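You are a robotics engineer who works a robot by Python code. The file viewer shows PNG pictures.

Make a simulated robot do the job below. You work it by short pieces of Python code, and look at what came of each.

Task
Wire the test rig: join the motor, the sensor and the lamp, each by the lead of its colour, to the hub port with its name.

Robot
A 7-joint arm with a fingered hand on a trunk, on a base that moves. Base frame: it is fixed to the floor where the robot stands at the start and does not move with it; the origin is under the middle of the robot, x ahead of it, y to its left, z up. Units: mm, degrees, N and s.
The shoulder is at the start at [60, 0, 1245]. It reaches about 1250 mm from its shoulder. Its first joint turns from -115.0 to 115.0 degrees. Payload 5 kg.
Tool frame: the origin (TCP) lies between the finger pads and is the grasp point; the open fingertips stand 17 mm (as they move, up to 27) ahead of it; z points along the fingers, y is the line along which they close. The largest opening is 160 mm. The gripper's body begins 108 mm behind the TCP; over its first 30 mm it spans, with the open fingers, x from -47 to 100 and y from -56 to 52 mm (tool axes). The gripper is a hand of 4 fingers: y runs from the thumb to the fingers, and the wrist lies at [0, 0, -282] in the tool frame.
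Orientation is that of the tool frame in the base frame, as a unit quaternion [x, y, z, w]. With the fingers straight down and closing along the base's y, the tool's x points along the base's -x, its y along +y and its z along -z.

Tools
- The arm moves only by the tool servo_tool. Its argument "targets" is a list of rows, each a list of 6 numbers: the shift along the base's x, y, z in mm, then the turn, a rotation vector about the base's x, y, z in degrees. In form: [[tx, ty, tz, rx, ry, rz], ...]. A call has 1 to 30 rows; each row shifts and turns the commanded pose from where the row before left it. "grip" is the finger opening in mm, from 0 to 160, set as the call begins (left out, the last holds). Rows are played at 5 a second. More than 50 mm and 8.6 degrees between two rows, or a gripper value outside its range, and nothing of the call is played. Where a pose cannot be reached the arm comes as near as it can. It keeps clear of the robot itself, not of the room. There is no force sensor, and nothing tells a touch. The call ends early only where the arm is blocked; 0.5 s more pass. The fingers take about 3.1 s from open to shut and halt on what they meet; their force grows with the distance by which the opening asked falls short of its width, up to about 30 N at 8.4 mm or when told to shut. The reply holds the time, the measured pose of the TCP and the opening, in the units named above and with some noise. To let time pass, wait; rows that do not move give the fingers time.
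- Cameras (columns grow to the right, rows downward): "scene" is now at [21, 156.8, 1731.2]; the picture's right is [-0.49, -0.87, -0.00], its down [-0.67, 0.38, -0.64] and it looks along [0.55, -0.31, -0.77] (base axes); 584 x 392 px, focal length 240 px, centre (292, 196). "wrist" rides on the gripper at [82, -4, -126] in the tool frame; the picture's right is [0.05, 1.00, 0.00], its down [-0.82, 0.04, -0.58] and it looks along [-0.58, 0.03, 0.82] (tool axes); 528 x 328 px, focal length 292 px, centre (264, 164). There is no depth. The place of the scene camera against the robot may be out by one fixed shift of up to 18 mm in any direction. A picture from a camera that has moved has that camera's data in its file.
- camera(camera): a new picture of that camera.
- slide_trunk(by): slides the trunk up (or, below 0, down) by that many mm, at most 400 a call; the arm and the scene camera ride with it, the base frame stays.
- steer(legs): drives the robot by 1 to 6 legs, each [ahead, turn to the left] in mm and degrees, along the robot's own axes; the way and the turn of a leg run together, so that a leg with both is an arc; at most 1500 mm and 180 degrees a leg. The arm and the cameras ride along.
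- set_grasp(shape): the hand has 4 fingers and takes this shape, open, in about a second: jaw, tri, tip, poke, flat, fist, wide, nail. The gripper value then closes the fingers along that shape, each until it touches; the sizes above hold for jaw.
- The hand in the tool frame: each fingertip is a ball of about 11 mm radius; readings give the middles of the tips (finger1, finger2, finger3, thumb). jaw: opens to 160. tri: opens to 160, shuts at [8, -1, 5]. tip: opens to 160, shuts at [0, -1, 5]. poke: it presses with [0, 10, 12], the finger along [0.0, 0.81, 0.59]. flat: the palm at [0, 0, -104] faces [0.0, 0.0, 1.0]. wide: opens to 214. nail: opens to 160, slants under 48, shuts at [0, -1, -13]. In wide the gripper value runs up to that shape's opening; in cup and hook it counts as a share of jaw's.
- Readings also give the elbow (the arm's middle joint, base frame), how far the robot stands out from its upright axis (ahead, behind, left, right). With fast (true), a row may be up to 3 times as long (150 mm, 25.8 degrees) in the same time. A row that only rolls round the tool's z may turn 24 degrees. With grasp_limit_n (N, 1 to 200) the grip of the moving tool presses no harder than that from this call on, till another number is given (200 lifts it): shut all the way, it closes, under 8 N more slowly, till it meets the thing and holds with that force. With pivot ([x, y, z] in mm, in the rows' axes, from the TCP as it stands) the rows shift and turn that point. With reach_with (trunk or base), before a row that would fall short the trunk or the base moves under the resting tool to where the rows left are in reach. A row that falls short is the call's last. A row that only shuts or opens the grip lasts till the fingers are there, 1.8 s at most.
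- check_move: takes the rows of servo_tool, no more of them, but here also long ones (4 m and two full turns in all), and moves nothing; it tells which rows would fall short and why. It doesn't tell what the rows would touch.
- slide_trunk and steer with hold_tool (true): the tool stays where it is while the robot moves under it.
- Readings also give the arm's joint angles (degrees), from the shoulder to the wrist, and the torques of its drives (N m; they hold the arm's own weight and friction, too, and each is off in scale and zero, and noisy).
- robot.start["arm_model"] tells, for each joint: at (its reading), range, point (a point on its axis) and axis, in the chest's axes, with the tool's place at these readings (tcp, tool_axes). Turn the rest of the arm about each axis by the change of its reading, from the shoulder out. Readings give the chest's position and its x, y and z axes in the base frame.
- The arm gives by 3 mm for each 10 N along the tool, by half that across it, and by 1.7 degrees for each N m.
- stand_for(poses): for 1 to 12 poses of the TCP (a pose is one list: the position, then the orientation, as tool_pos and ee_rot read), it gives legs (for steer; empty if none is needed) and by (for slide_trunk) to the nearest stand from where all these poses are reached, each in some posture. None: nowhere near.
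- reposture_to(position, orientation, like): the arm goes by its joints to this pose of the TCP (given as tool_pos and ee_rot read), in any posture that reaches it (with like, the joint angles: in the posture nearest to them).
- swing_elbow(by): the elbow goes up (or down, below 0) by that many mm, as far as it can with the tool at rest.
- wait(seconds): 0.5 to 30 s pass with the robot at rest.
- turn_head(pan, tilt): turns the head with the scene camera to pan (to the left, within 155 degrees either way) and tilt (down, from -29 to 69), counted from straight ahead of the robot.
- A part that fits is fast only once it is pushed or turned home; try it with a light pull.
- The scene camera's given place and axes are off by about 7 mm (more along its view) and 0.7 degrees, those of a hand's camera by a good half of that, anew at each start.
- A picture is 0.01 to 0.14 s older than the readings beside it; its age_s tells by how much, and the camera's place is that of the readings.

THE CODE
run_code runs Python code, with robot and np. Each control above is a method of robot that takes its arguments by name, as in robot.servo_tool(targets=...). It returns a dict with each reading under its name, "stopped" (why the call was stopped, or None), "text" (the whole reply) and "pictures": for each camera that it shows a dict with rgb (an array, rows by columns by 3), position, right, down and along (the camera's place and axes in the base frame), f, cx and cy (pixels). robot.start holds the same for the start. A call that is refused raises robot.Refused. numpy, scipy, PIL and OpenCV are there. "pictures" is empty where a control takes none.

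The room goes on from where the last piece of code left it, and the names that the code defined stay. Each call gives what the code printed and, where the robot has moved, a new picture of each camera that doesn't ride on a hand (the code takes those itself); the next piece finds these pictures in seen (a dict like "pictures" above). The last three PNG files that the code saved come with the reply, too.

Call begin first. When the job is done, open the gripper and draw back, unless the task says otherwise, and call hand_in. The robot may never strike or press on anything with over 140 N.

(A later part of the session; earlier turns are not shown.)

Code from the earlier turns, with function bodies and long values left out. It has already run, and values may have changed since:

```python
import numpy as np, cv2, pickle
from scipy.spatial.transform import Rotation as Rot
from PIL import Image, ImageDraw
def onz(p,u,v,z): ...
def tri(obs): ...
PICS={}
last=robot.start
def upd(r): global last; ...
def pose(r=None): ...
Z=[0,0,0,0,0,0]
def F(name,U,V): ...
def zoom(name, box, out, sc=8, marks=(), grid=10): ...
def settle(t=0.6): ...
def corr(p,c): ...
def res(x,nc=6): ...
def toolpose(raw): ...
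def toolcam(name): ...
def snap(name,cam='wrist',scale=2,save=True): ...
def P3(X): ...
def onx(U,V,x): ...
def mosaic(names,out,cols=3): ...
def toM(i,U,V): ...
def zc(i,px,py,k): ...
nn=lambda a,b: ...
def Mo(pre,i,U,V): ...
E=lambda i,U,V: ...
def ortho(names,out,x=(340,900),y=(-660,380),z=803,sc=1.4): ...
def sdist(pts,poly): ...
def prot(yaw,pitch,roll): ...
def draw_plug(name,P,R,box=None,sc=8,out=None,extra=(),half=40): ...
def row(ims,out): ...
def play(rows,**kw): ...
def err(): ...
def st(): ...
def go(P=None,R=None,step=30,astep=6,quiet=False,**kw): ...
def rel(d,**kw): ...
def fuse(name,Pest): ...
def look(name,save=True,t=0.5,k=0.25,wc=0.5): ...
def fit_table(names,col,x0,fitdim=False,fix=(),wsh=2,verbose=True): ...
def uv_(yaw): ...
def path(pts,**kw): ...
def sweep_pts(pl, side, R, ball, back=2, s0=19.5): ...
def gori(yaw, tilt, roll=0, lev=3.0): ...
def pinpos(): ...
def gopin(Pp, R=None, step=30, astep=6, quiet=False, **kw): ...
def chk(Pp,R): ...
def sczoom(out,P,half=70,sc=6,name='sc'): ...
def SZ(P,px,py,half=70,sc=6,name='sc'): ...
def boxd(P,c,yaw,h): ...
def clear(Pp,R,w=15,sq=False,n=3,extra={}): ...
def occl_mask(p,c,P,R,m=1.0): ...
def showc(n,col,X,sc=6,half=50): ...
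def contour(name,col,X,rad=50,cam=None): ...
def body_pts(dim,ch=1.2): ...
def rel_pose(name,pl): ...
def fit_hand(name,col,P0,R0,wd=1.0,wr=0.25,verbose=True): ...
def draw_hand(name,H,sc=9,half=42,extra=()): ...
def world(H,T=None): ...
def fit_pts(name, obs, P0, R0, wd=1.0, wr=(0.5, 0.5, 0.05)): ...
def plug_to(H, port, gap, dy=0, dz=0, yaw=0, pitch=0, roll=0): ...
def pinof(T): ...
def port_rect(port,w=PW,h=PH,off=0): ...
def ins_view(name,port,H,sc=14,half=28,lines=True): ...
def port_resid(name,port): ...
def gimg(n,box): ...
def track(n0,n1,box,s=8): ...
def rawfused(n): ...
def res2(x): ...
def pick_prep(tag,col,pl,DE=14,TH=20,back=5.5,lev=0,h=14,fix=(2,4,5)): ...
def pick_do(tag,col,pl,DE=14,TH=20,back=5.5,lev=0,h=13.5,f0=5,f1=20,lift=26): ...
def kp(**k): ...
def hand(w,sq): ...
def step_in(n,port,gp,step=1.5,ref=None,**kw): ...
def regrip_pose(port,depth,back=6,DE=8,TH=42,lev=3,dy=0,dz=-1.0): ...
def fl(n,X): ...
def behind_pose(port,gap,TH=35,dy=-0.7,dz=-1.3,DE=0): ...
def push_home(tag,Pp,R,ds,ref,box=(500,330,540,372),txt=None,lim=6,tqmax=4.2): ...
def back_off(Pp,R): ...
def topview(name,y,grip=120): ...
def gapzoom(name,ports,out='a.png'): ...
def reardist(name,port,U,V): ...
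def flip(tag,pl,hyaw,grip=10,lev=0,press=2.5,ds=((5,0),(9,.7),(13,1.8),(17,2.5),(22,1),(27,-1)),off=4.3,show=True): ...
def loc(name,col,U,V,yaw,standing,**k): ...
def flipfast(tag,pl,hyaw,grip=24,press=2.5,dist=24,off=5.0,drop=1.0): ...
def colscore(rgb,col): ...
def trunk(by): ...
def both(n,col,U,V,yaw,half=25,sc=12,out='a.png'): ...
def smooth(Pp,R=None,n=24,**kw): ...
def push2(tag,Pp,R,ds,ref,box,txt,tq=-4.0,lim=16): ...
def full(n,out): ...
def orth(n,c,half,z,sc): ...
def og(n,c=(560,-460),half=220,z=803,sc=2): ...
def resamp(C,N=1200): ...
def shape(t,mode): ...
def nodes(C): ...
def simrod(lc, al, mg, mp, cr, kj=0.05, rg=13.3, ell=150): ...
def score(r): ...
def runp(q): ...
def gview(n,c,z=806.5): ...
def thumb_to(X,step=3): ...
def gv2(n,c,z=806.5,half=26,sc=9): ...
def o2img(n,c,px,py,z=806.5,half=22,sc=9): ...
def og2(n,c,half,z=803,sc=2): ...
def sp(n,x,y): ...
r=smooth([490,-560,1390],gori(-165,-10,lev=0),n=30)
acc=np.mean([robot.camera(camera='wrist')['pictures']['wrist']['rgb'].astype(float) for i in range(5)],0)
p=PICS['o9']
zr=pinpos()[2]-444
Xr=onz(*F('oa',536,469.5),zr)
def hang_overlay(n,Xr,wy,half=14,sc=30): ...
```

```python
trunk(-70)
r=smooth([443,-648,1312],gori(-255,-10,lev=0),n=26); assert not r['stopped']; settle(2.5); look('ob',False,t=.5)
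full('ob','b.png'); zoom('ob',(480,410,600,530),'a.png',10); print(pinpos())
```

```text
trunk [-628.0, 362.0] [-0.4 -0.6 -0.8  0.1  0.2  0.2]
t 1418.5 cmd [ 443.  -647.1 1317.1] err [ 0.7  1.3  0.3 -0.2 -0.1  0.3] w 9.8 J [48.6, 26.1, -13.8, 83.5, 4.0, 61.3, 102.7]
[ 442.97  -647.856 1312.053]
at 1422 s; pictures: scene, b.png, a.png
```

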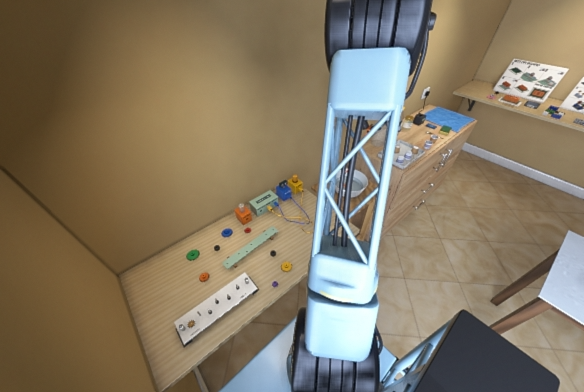

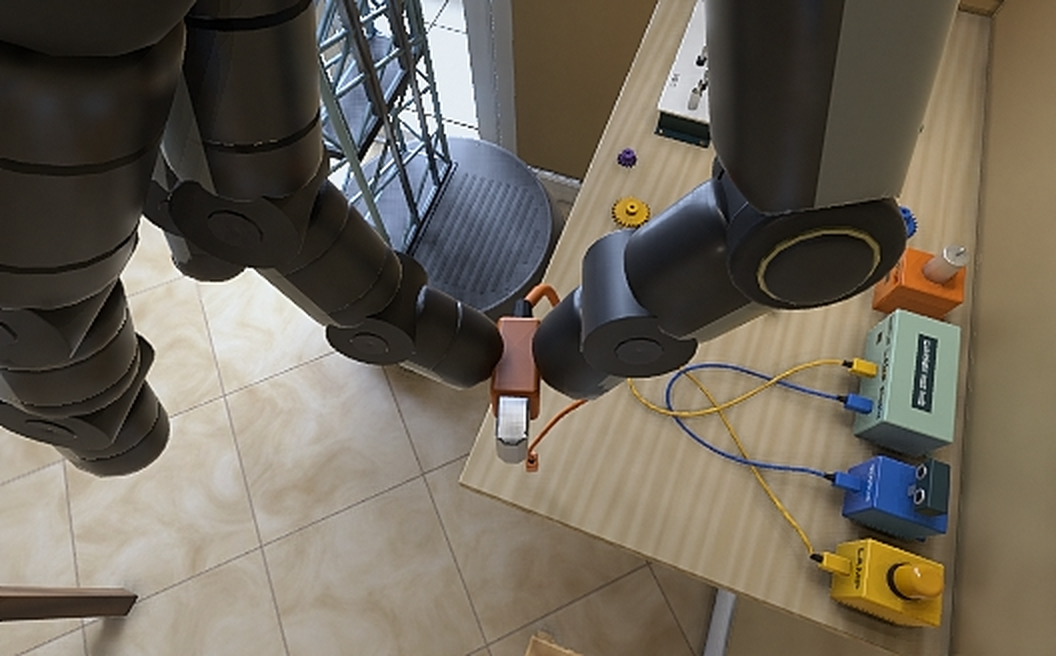

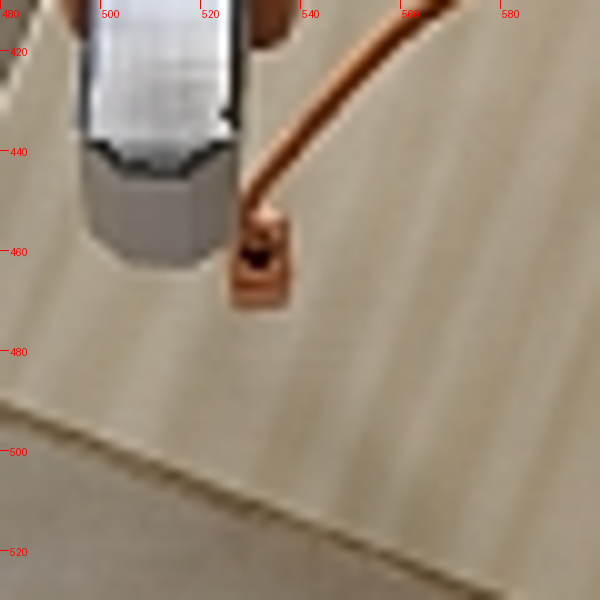

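```python
ims=[]
for i in range(2):
    look('oc',False,t=1.1); p=PICS['oc']
    sub=p['rgb'][::-1,::-1][224:238,260:272].astype(float); w=np.clip(sub[...,0]/(sub[...,1]+1)-1.25,0,.4); print((w*20).round(0).astype(int))
    Xr=onz(*F('oc',532,460.5),pinpos()[2]-444)
    ims+=[hang_overlay('oc',Xr,wy) for wy in (103,13)]
print(Xr); row(ims,'a.png')
```

```text
[[0 0 0 0 3 8 2 0 0 0 0 0]
 [0 0 0 0 8 8 0 0 0 0 0 0]
 [0 0 0 0 8 3 0 0 0 0 0 0]
 [0 0 0 0 8 7 4 4 4 0 0 0]
 [0 0 0 0 7 8 8 4 4 0 0 0]
 [0 0 0 2 8 6 8 8 7 0 0 0]
 [0 0 0 4 8 8 8 8 6 0 0 0]
 [0 0 0 7 6 8 8 5 7 0 0 0]
 [0 0 0 8 6 5 6 8 8 0 0 0]
 [0 0 0 8 8 8 8 8 7 0 0 0]
 [0 0 0 4 6 6 6 5 3 0 0 0]
 [0 0 0 1 4 4 3 2 0 0 0 0]
 [0 0 0 0 0 0 0 0 0 0 0 0]
 [0 0 0 0 0 0 0 0 0 0 0 0]]
[[0 0 0 0 3 8 3 0 0 0 0 0]
 [0 0 0 0 8 8 0 0 0 0 0 0]
 [0 0 0 0 8 4 0 0 0 0 0 0]
 [0 0 0 0 8 8 5 4 4 0 0 0]
 [0 0 0 1 7 8 8 5 5 0 0 0]
 [0 0 0 1 8 6 8 8 7 0 0 0]
 [0 0 0 3 8 8 8 8 5 0 0 0]
 [0 0 0 5 5 8 8 4 7 0 0 0]
 [0 0 0 7 6 5 6 8 8 0 0 0]
 [0 0 0 8 8 8 8 8 7 0 0 0]
 [0 0 0 3 6 6 6 6 4 0 0 0]
 [0 0 0 1 4 4 4 3 0 0 0 0]
 [0 0 0 0 0 0 0 0 0 0 0 0]
 [0 0 0 0 0 0 0 0 0 0 0 0]]
[ 425.998 -584.233  868.123]
at 1424 s; pictures: scene, a.png
```

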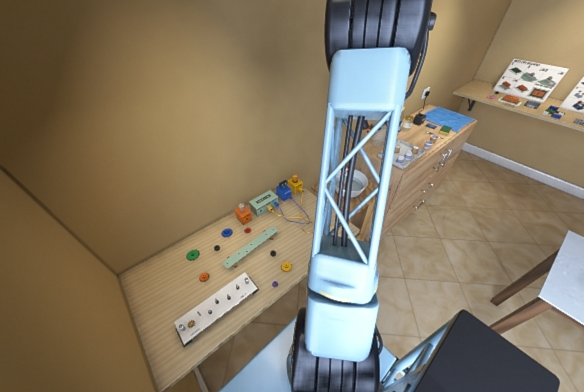

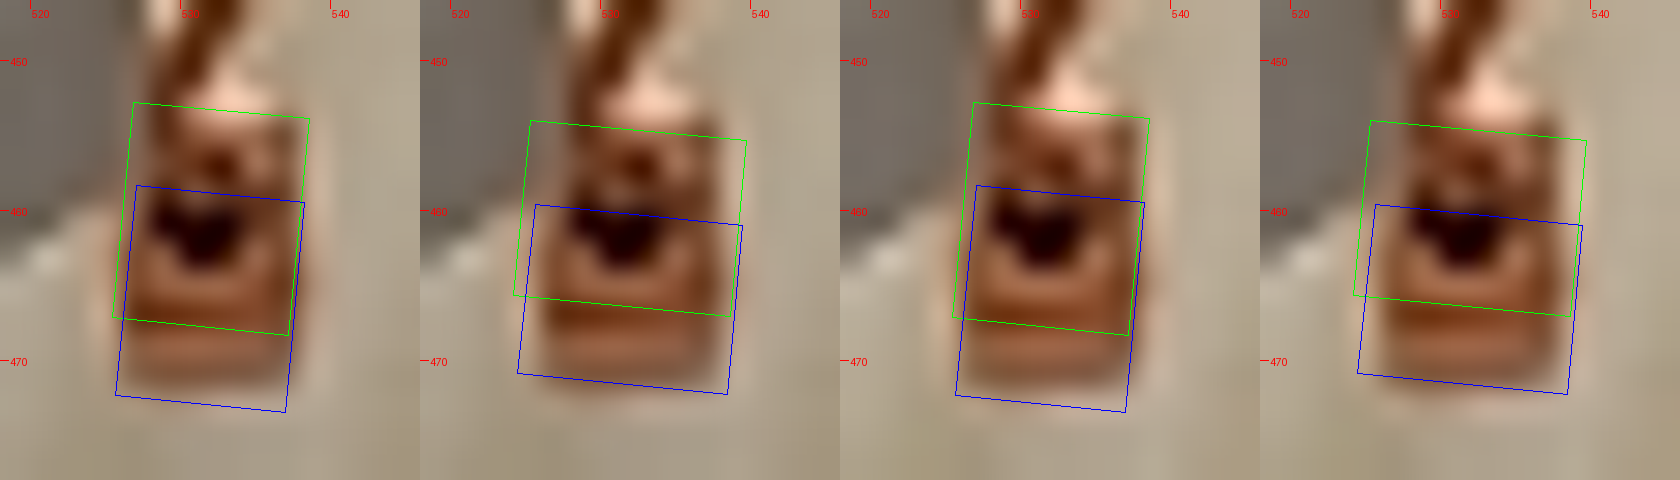

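```python
r=smooth([490,-580,1312],gori(-168,-10,lev=0),n=24); assert not r['stopped']; settle(3); look('ob',False,t=.5)
print(onz(*F('ob',534,463),868))
d,_=uv_(95); p_=pinpos()*[1,1,0]; zt=1282
gopin([*(p_+3*d)[:2],zt+8],None,step=5,quiet=True)
gopin([*(p_+14*d)[:2],zt-3],None,step=4,quiet=True); look('od',False)
gopin([*(p_+55*d)[:2],zt-18],None,step=5,quiet=True); look('oe',False)
gopin([*(p_+105*d)[:2],zt-50],None,step=6,quiet=True); look('of',False)
row([zoom(n,(380,400,600,540),None,4) for n in('ob','od','oe','of')],'a.png')
```

```text
t 1428.6 cmd [ 489.1 -580.  1317.1] err [ 0.7 -0.3 -0.5 -0.1 -0.2 -0.4] w 9.8 J [62.2, 25.5, 7.2, 83.9, 6.6, 67.0, 20.2]
[ 426.922 -590.407  868.   ]
at 1441 s; pictures: scene, a.png
```

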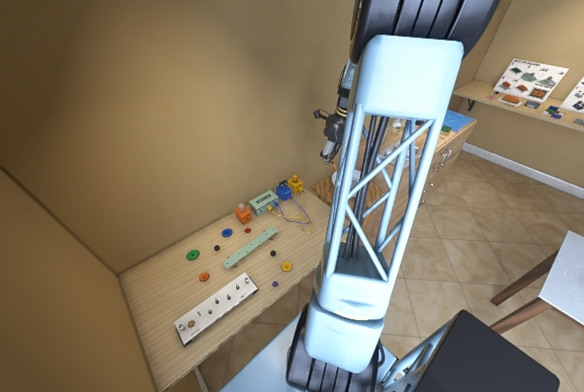

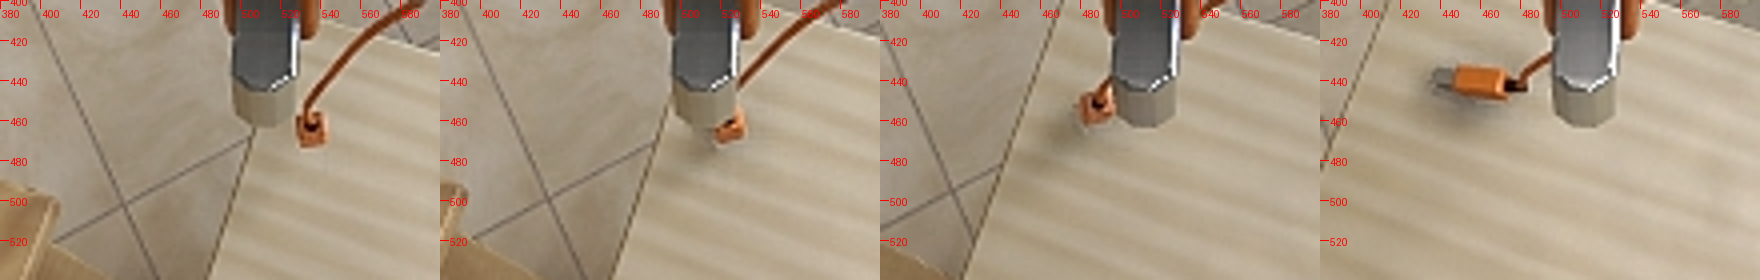

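```python
gopin([*(p_+135*d)[:2],zt-100],None,step=6,quiet=True); look('og')
U,V=fl('og',onz(*F('of',460,441),810)); print(U,V)
both('og','o',U,V,-85,half=14,sc=20)
```

```text
421.6 421.0
o [ 422.1 -555.3  807.3  -86.2   -0.    90. ] dim [25.8 14.6 11.8] rms 0.33 shifts [ 0. -0.]
True bad fit
o [ 421.8 -555.8  805.9  -91.8   -0.    -0. ] dim [25.8 14.6 11.8] rms 0.57 shifts [0. 0.]
False bad fit
at 1444 s; pictures: scene, og.png, t.png, a.png
```

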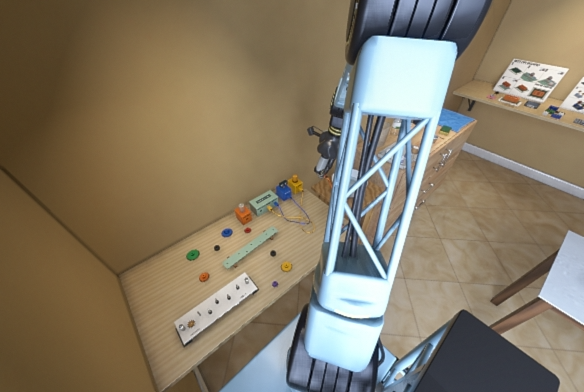

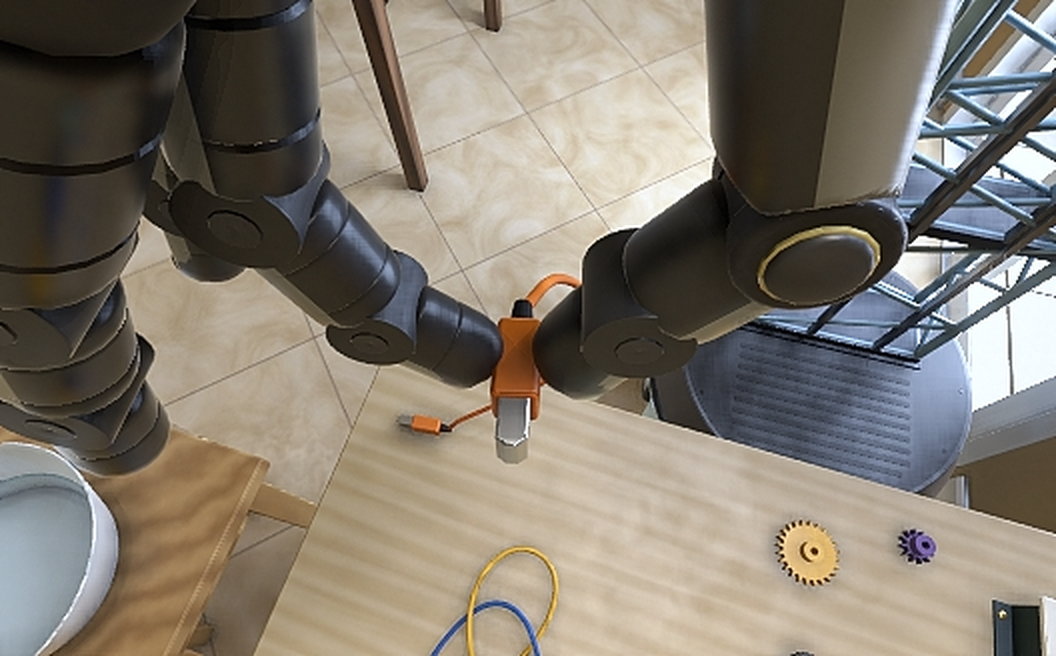

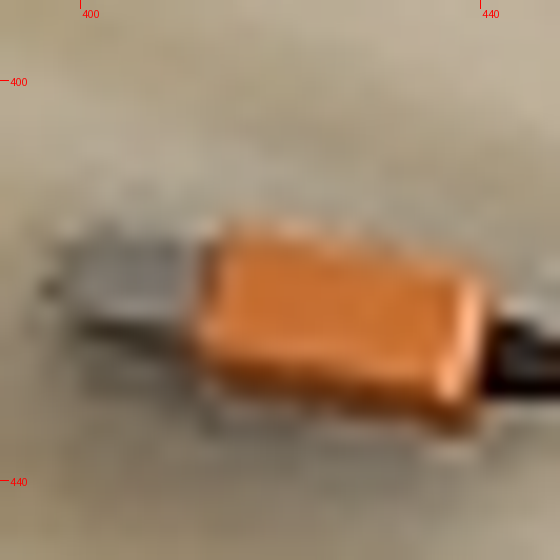

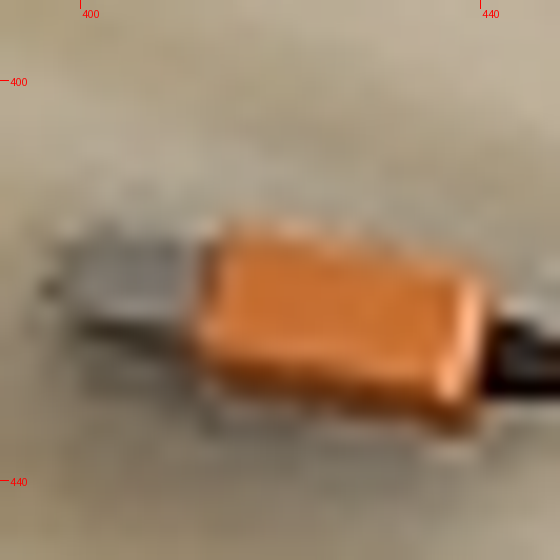

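```python
both('og','o',425,424,-88,half=14,sc=20)
row([zoom(n,b,None,22) for n,b in(('ob',(515,440,560,486)),('od',(505,440,550,486)),('oe',(466,430,511,476)),('of',(430,420,486,466)))],'b.png')
```

```text
o [ 422.1 -555.3  807.3  -86.2   -0.    90. ] dim [25.8 14.6 11.8] rms 0.33 shifts [ 0. -0.]
o [ 421.8 -555.8  805.9  -91.8   -0.    -0. ] dim [25.8 14.6 11.8] rms 0.57 shifts [0. 0.]
at 1444 s; pictures: t.png, a.png
```

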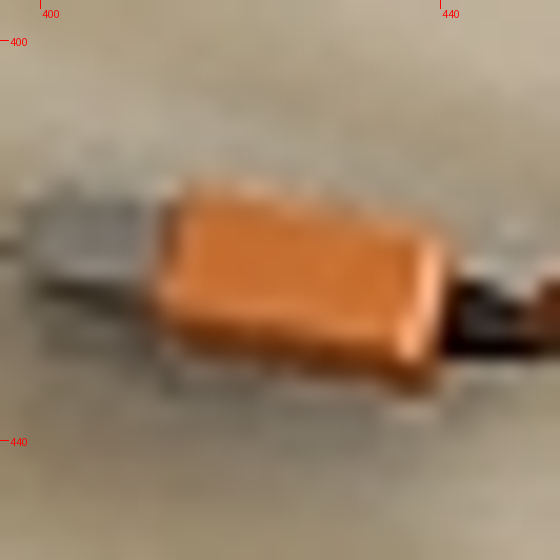

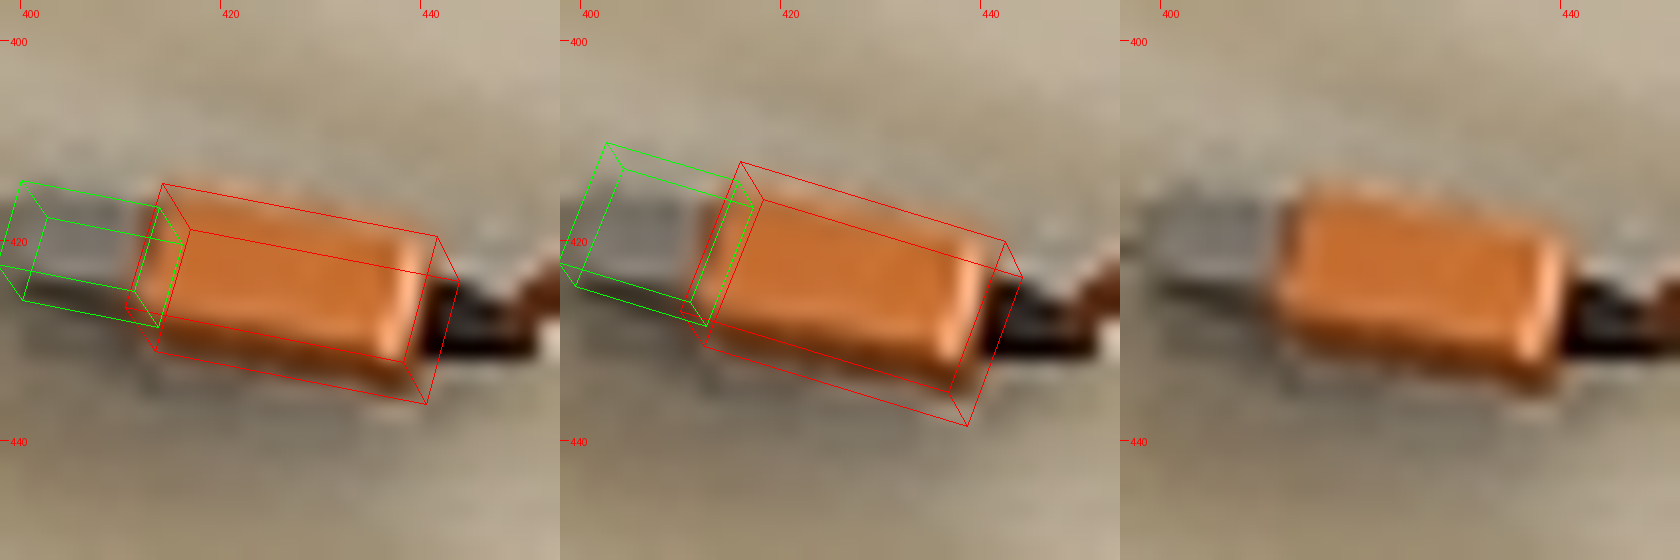

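```python
row([zoom(n,b,None,19) for n,b in(('ob',(514,440,560,486)),('od',(504,440,550,486)),('oe',(466,430,512,476)),('of',(430,420,486,466)))],'b.png')
zoom('o5',(470,470,530,540),'a.png',16)
print(loc('o5','o',498,502,155,True),loc('o5','o',498,502,155,False))
```

```text
o [667.2 231.3 807.3 161.8   0.   90. ] dim [25.8 14.6 11.8] rms 0.37 shifts [ 0. -0.]
o [667.6 231.2 805.9 164.6   0.   -0. ] dim [25.8 14.6 11.8] rms 0.34 shifts [-0.  0.]
[667.241 231.273 807.3   161.768   0.     90.002] [667.585 231.239 805.9   164.583   0.     -0.001]
at 1444 s; pictures: b.png, a.png
```

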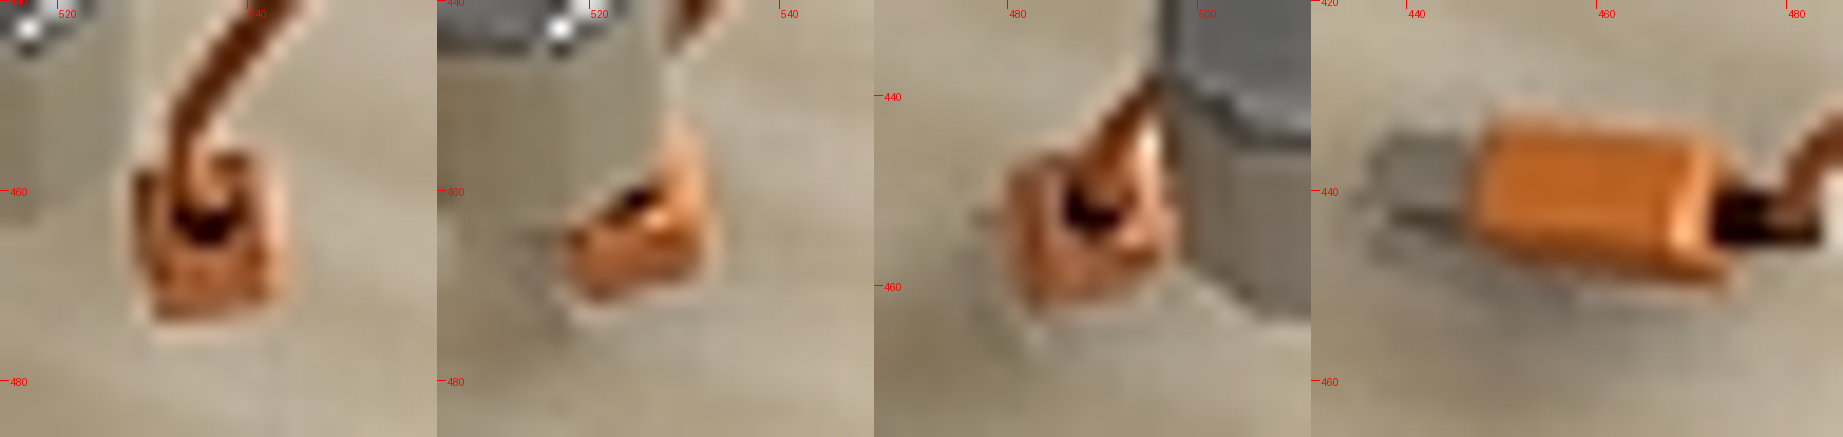

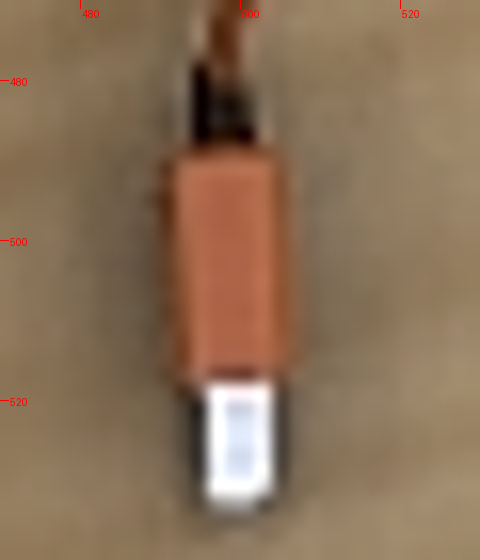

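```python
gopin([484,-497,1250],None,step=8,quiet=True); look('oh',False)
hp=np.array([424,-508,1250.]); ims=['oh']
for i,yw in enumerate((-197,-226,-255)):
    o=Rot.from_euler('z',yw+168,degrees=True).apply([60,11,0]); gopin(hp+o,gori(yw,-10,lev=0),step=6,astep=5,quiet=True); look('oi%d'%i,False,t=1); ims.append('oi%d'%i)
out=[]
for n in ims:
    U,V=fl(n,[422,-555,815]); out.append(zoom(n,(U-40,V-40,U+40,V+40),None,12))
row(out,'a.png')
```

```text
at 1455 s; pictures: scene, a.png
```

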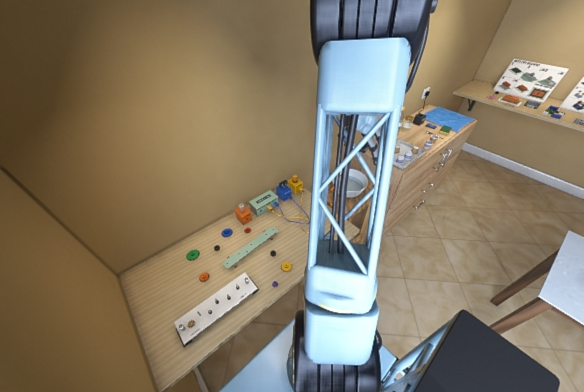

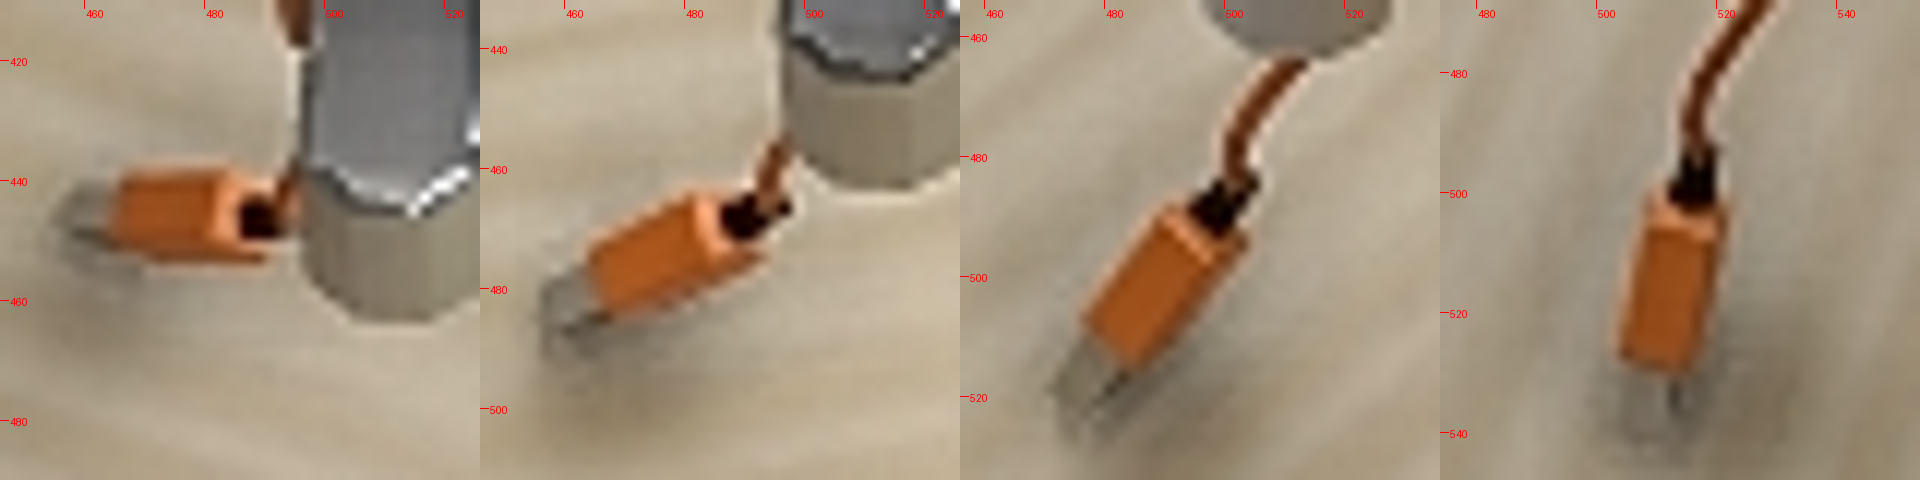

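```python
out=[]
for i,(y_,z_) in enumerate(((-590,1262),(-610,1270),(-628,1276),(-640,1284))):
    gopin([437,y_,z_],None,step=5,quiet=True); look('oj%d'%i,False,t=.5)
    if i==3:
        for j in range(4,8): look('oj%d'%j,False,t=.6)
ims=[]
for i in range(8):
    n='oj%d'%i; p=PICS[n]; sub=p['rgb'][::-1,::-1][226:275,245:285].astype(float); m=(sub[...,0]/(sub[...,1]+1)>1.45); m=cv2.erode(m.astype(np.uint8),np.ones((3,3)))
    vv,uu=np.nonzero(m); U,V=2*(245+uu.mean())+1,2*(226+vv.mean())+1; ims.append(zoom(n,(int(U-24)//2*2,int(V-24)//2*2,int(U-24)//2*2+48,int(V-24)//2*2+48),None,19))
M=Image.new('RGB',(456*4,456*2))
for i,im in enumerate(ims): M.paste(im,(456*(i%4),456*(i//4)))
M.save('a.png')
```

```text
at 1464 s; pictures: scene, a.png
```

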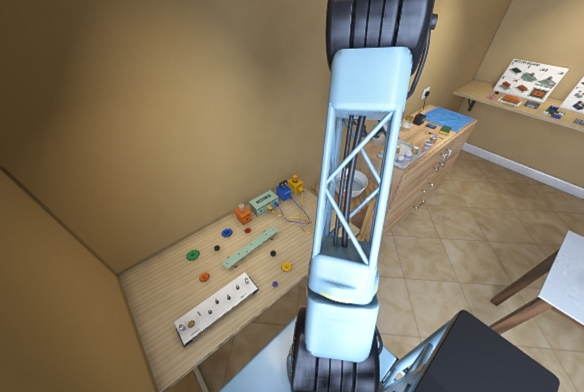

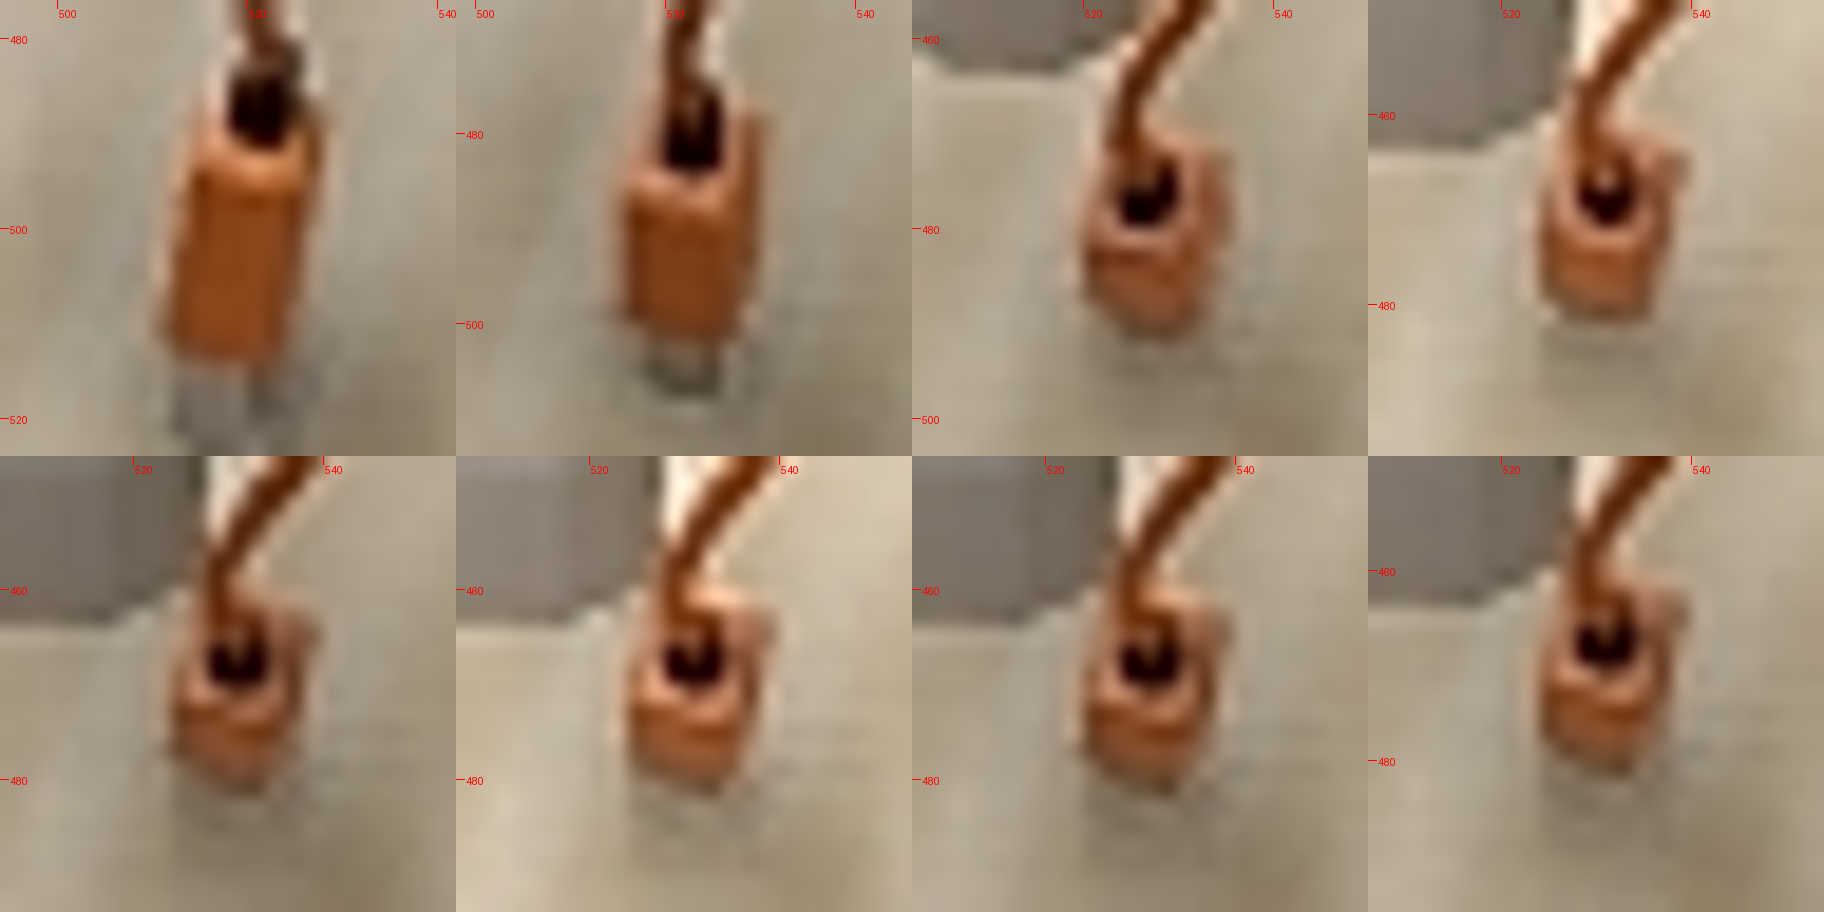

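```python
smooth([405,-640,1288],None,n=10); settle(2); look('ok',False)
print(onz(*F('ok',531,466),844))
d,_=uv_(3); p_=pinpos()*[1,1,0]; zt=1277
gopin([*(p_+6*d)[:2],zt-2],None,step=4,quiet=True); look('ol',False)
gopin([*(p_+40*d)[:2],zt-14],None,step=4,quiet=True); look('om',False)
gopin([*(p_+80*d)[:2],zt-45],None,step=5,quiet=True); look('on',False)
gopin([*(p_+115*d)[:2],zt-95],None,step=6,quiet=True); look('oo',False)
out=[]
for n in ('ol','om','on','oo'):
    U,V=fl(n,[405,-578,815]); out.append(zoom(n,(U-40,V-40,U+40,V+40),None,12))
row(out,'a.png')
```

```text
t 1466.3 cmd [ 404.9 -639.1 1293.1] err [ 0.2  0.4 -0.  -0.  -0.1 -0. ] w 9.8 J [50.5, 23.8, -13.7, 90.1, 4.0, 56.8, 100.6]
[ 390.356 -581.671  844.   ]
at 1480 s; pictures: scene, a.png
```

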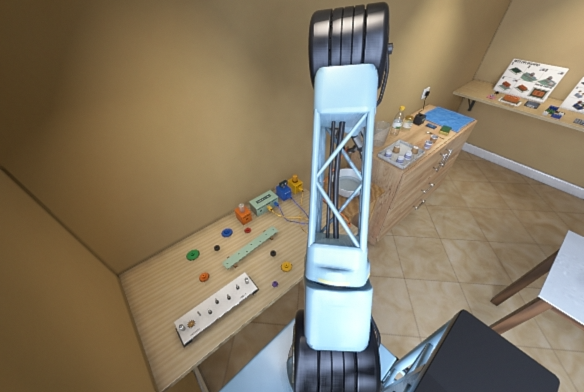

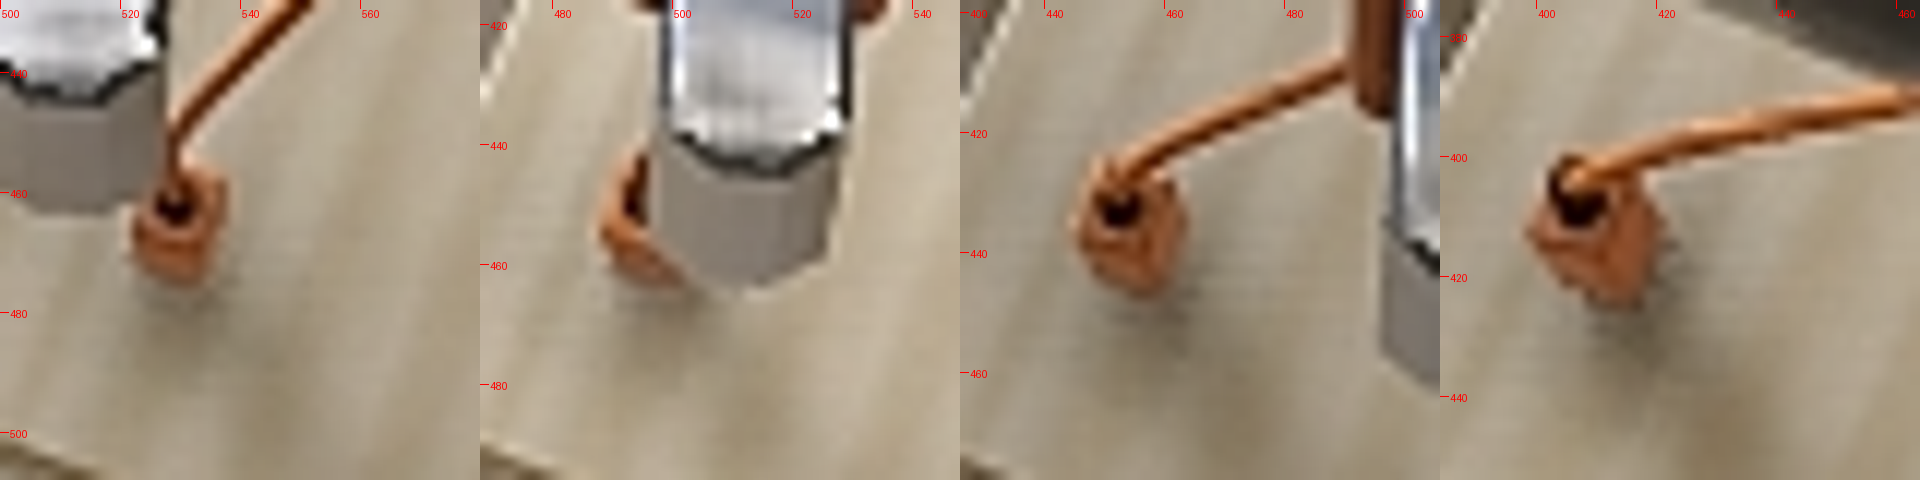

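```python
ns=[]
for i,(x_,y_,z_) in enumerate(((555,-645,1190),(590,-655,1190),(620,-660,1185))):
    gopin([x_,y_,z_],None,step=4,quiet=True); look('op%d'%i,False); ns.append('op%d'%i)
out=[]
for n in ns:
    U,V=fl(n,[410,-582,815]); out.append(zoom(n,(U-50,V-40,U+50,V+40),None,12))
row(out,'a.png'); full(ns[-1],'b.png')
```

```text
at 1488 s; pictures: scene, a.png, b.png
```

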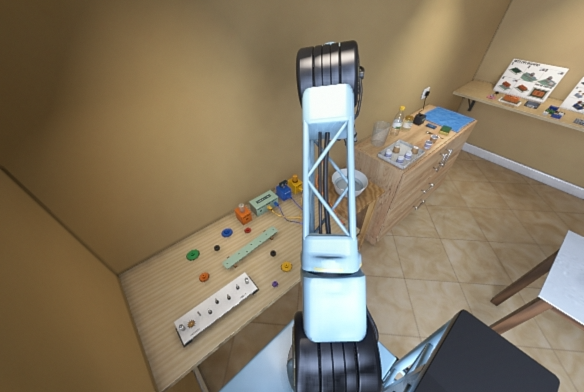

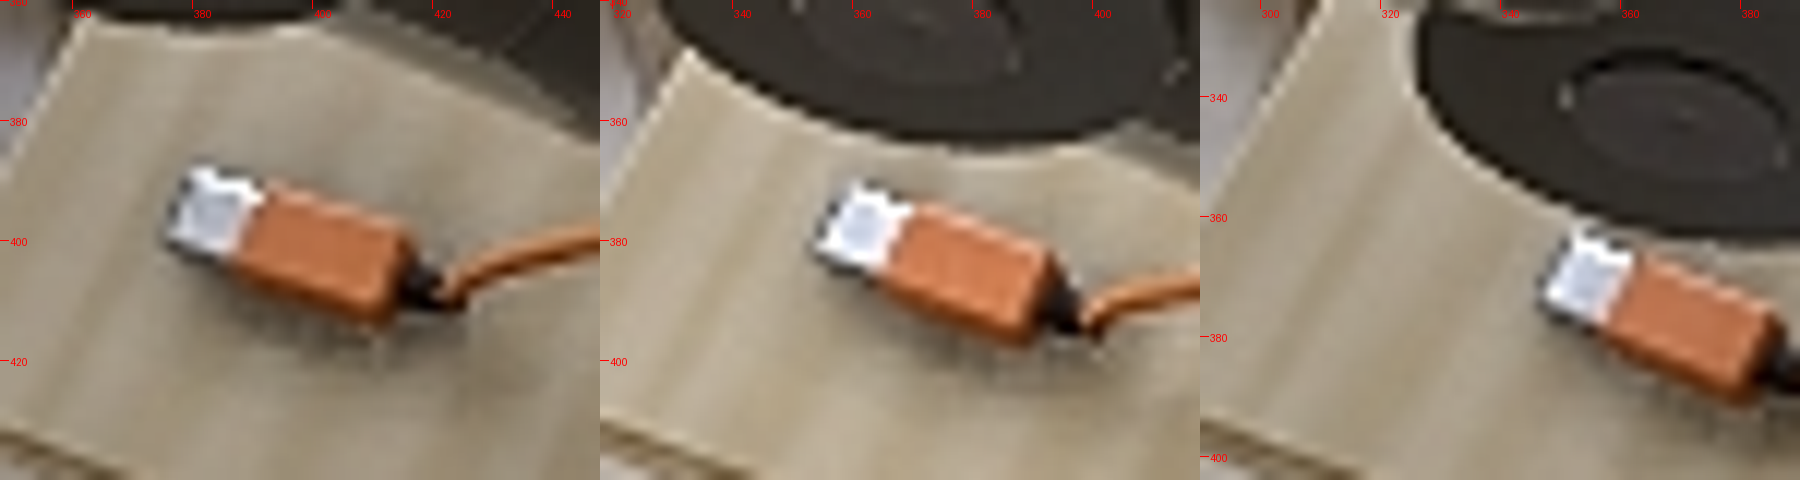

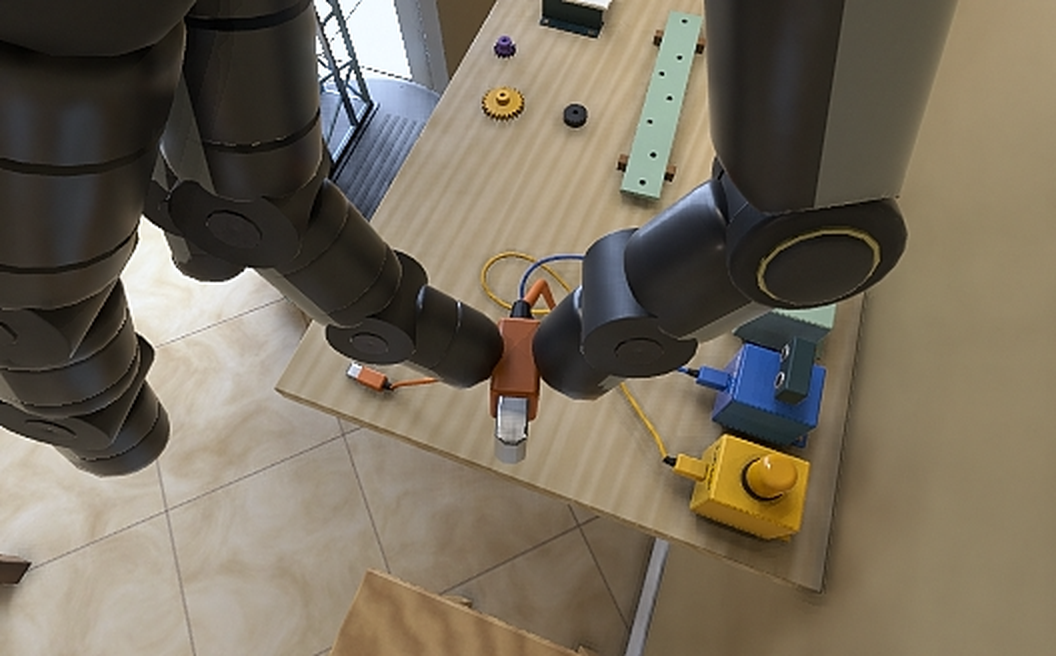

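```python
trunk(-28)
gopin([650,-615,1050],gori(-215,-8,lev=0),step=10,astep=4,quiet=True); look('oq',False)
gopin([660,-595,900],gori(-182,0,lev=1),step=10,astep=4,quiet=True); look('or',False)
print(clear([660,-592,816],gori(-182,0,lev=1),24,0,4))
mosaic(['oq','or'],'a.png',2); sczoom('b.png',np.array([540,-500,830.]),half=45,sc=8)
```

```text
trunk [-600.0, 390.0] [ 0.3 -0.1  0.9 -0.1 -0.   0. ]
[(17.0, 'f2d', 'table'), (20.0, 'thi', 'table'), (22.4, 'cam', 'bulb'), (25.4, 'f1_0', 'table')]
at 1497 s; pictures: scene, a.png, b.png
```

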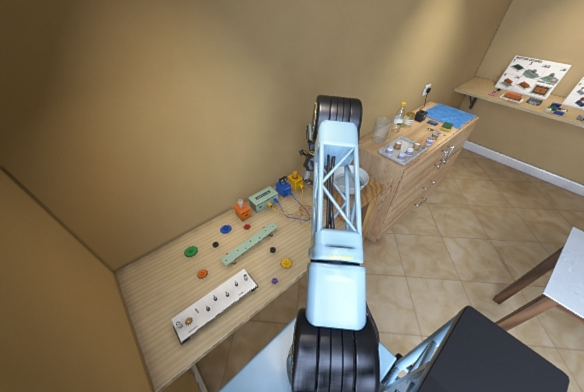

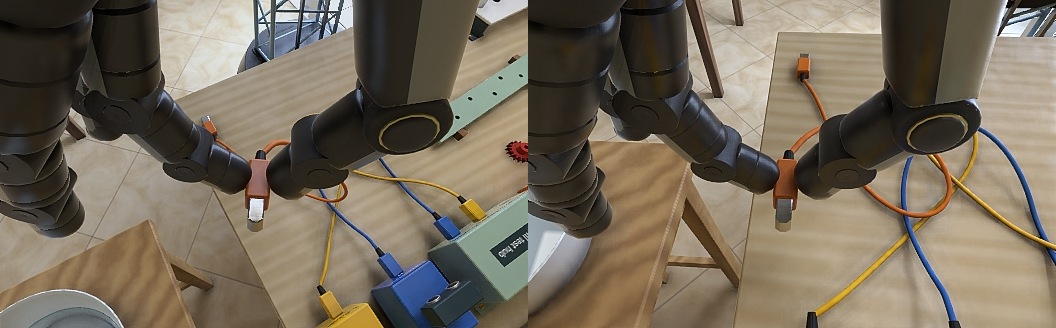

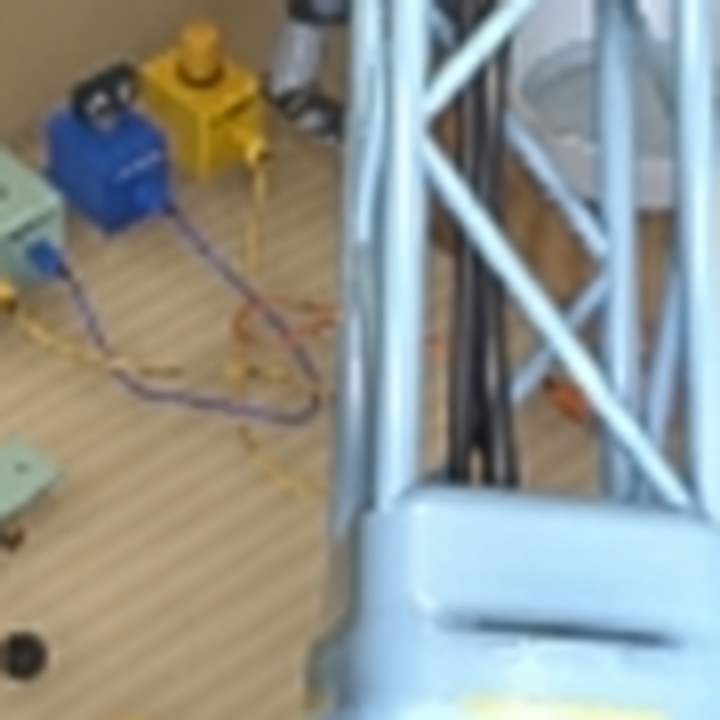

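```python
gopin([660,-592,830],None,step=8,quiet=True); look('os',False)
gopin([660,-592,816.3],None,step=3,quiet=True); print(look('ot',False,k=0,wc=0).round(1))
play([Z],grip=24,grasp_limit_n=200); settle(1.5); look('ou',False,k=0)
rel([0,0,45],step=8,quiet=True); look('ov',False)
gopin([560,-560,930],gori(-180,-5,lev=0),step=12,quiet=True); look('ow')
mosaic(['os','ot','ou','ov'],'a.png',2)
```

```text
[ 0.8  0.1  0.8  0.1  0.1 -0.1]
at 1510 s; pictures: scene, ow.png, a.png
```

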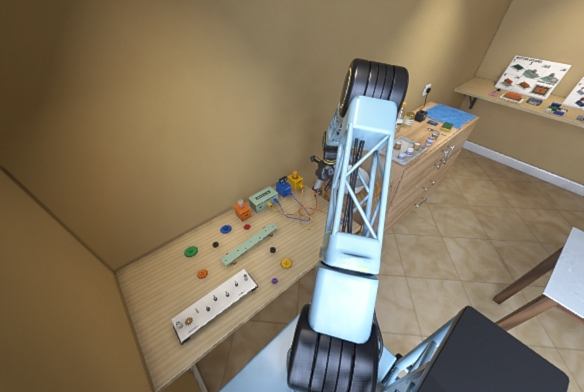

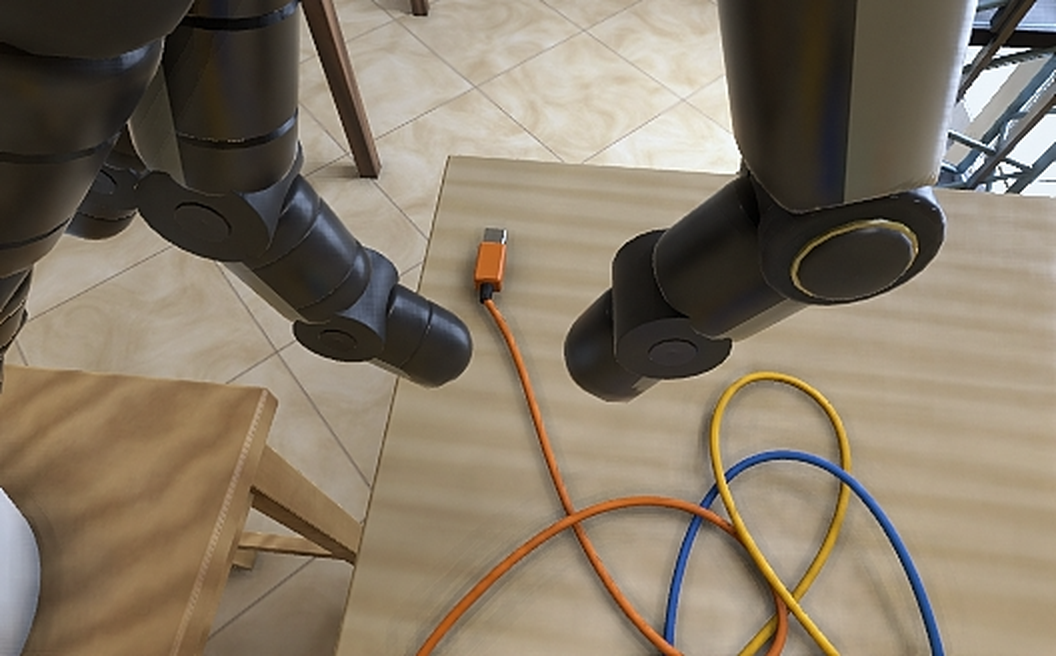

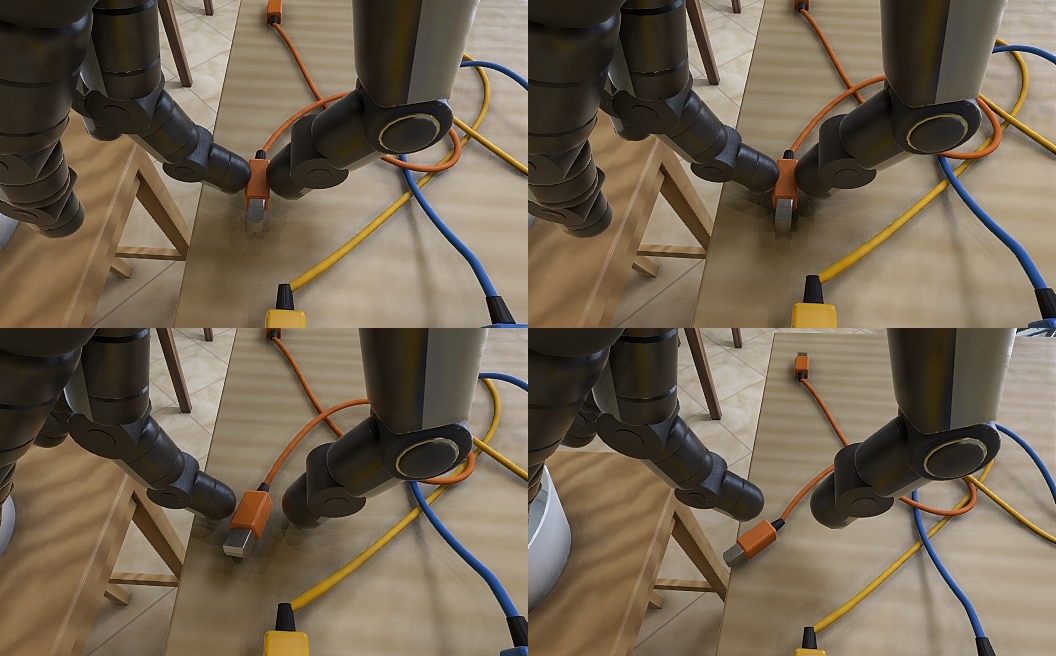

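```python
gopin([665,-590,890],gori(-200,-10,lev=0),step=12,quiet=True); look('ox')
```

```text
at 1513 s; pictures: scene, ox.png
```

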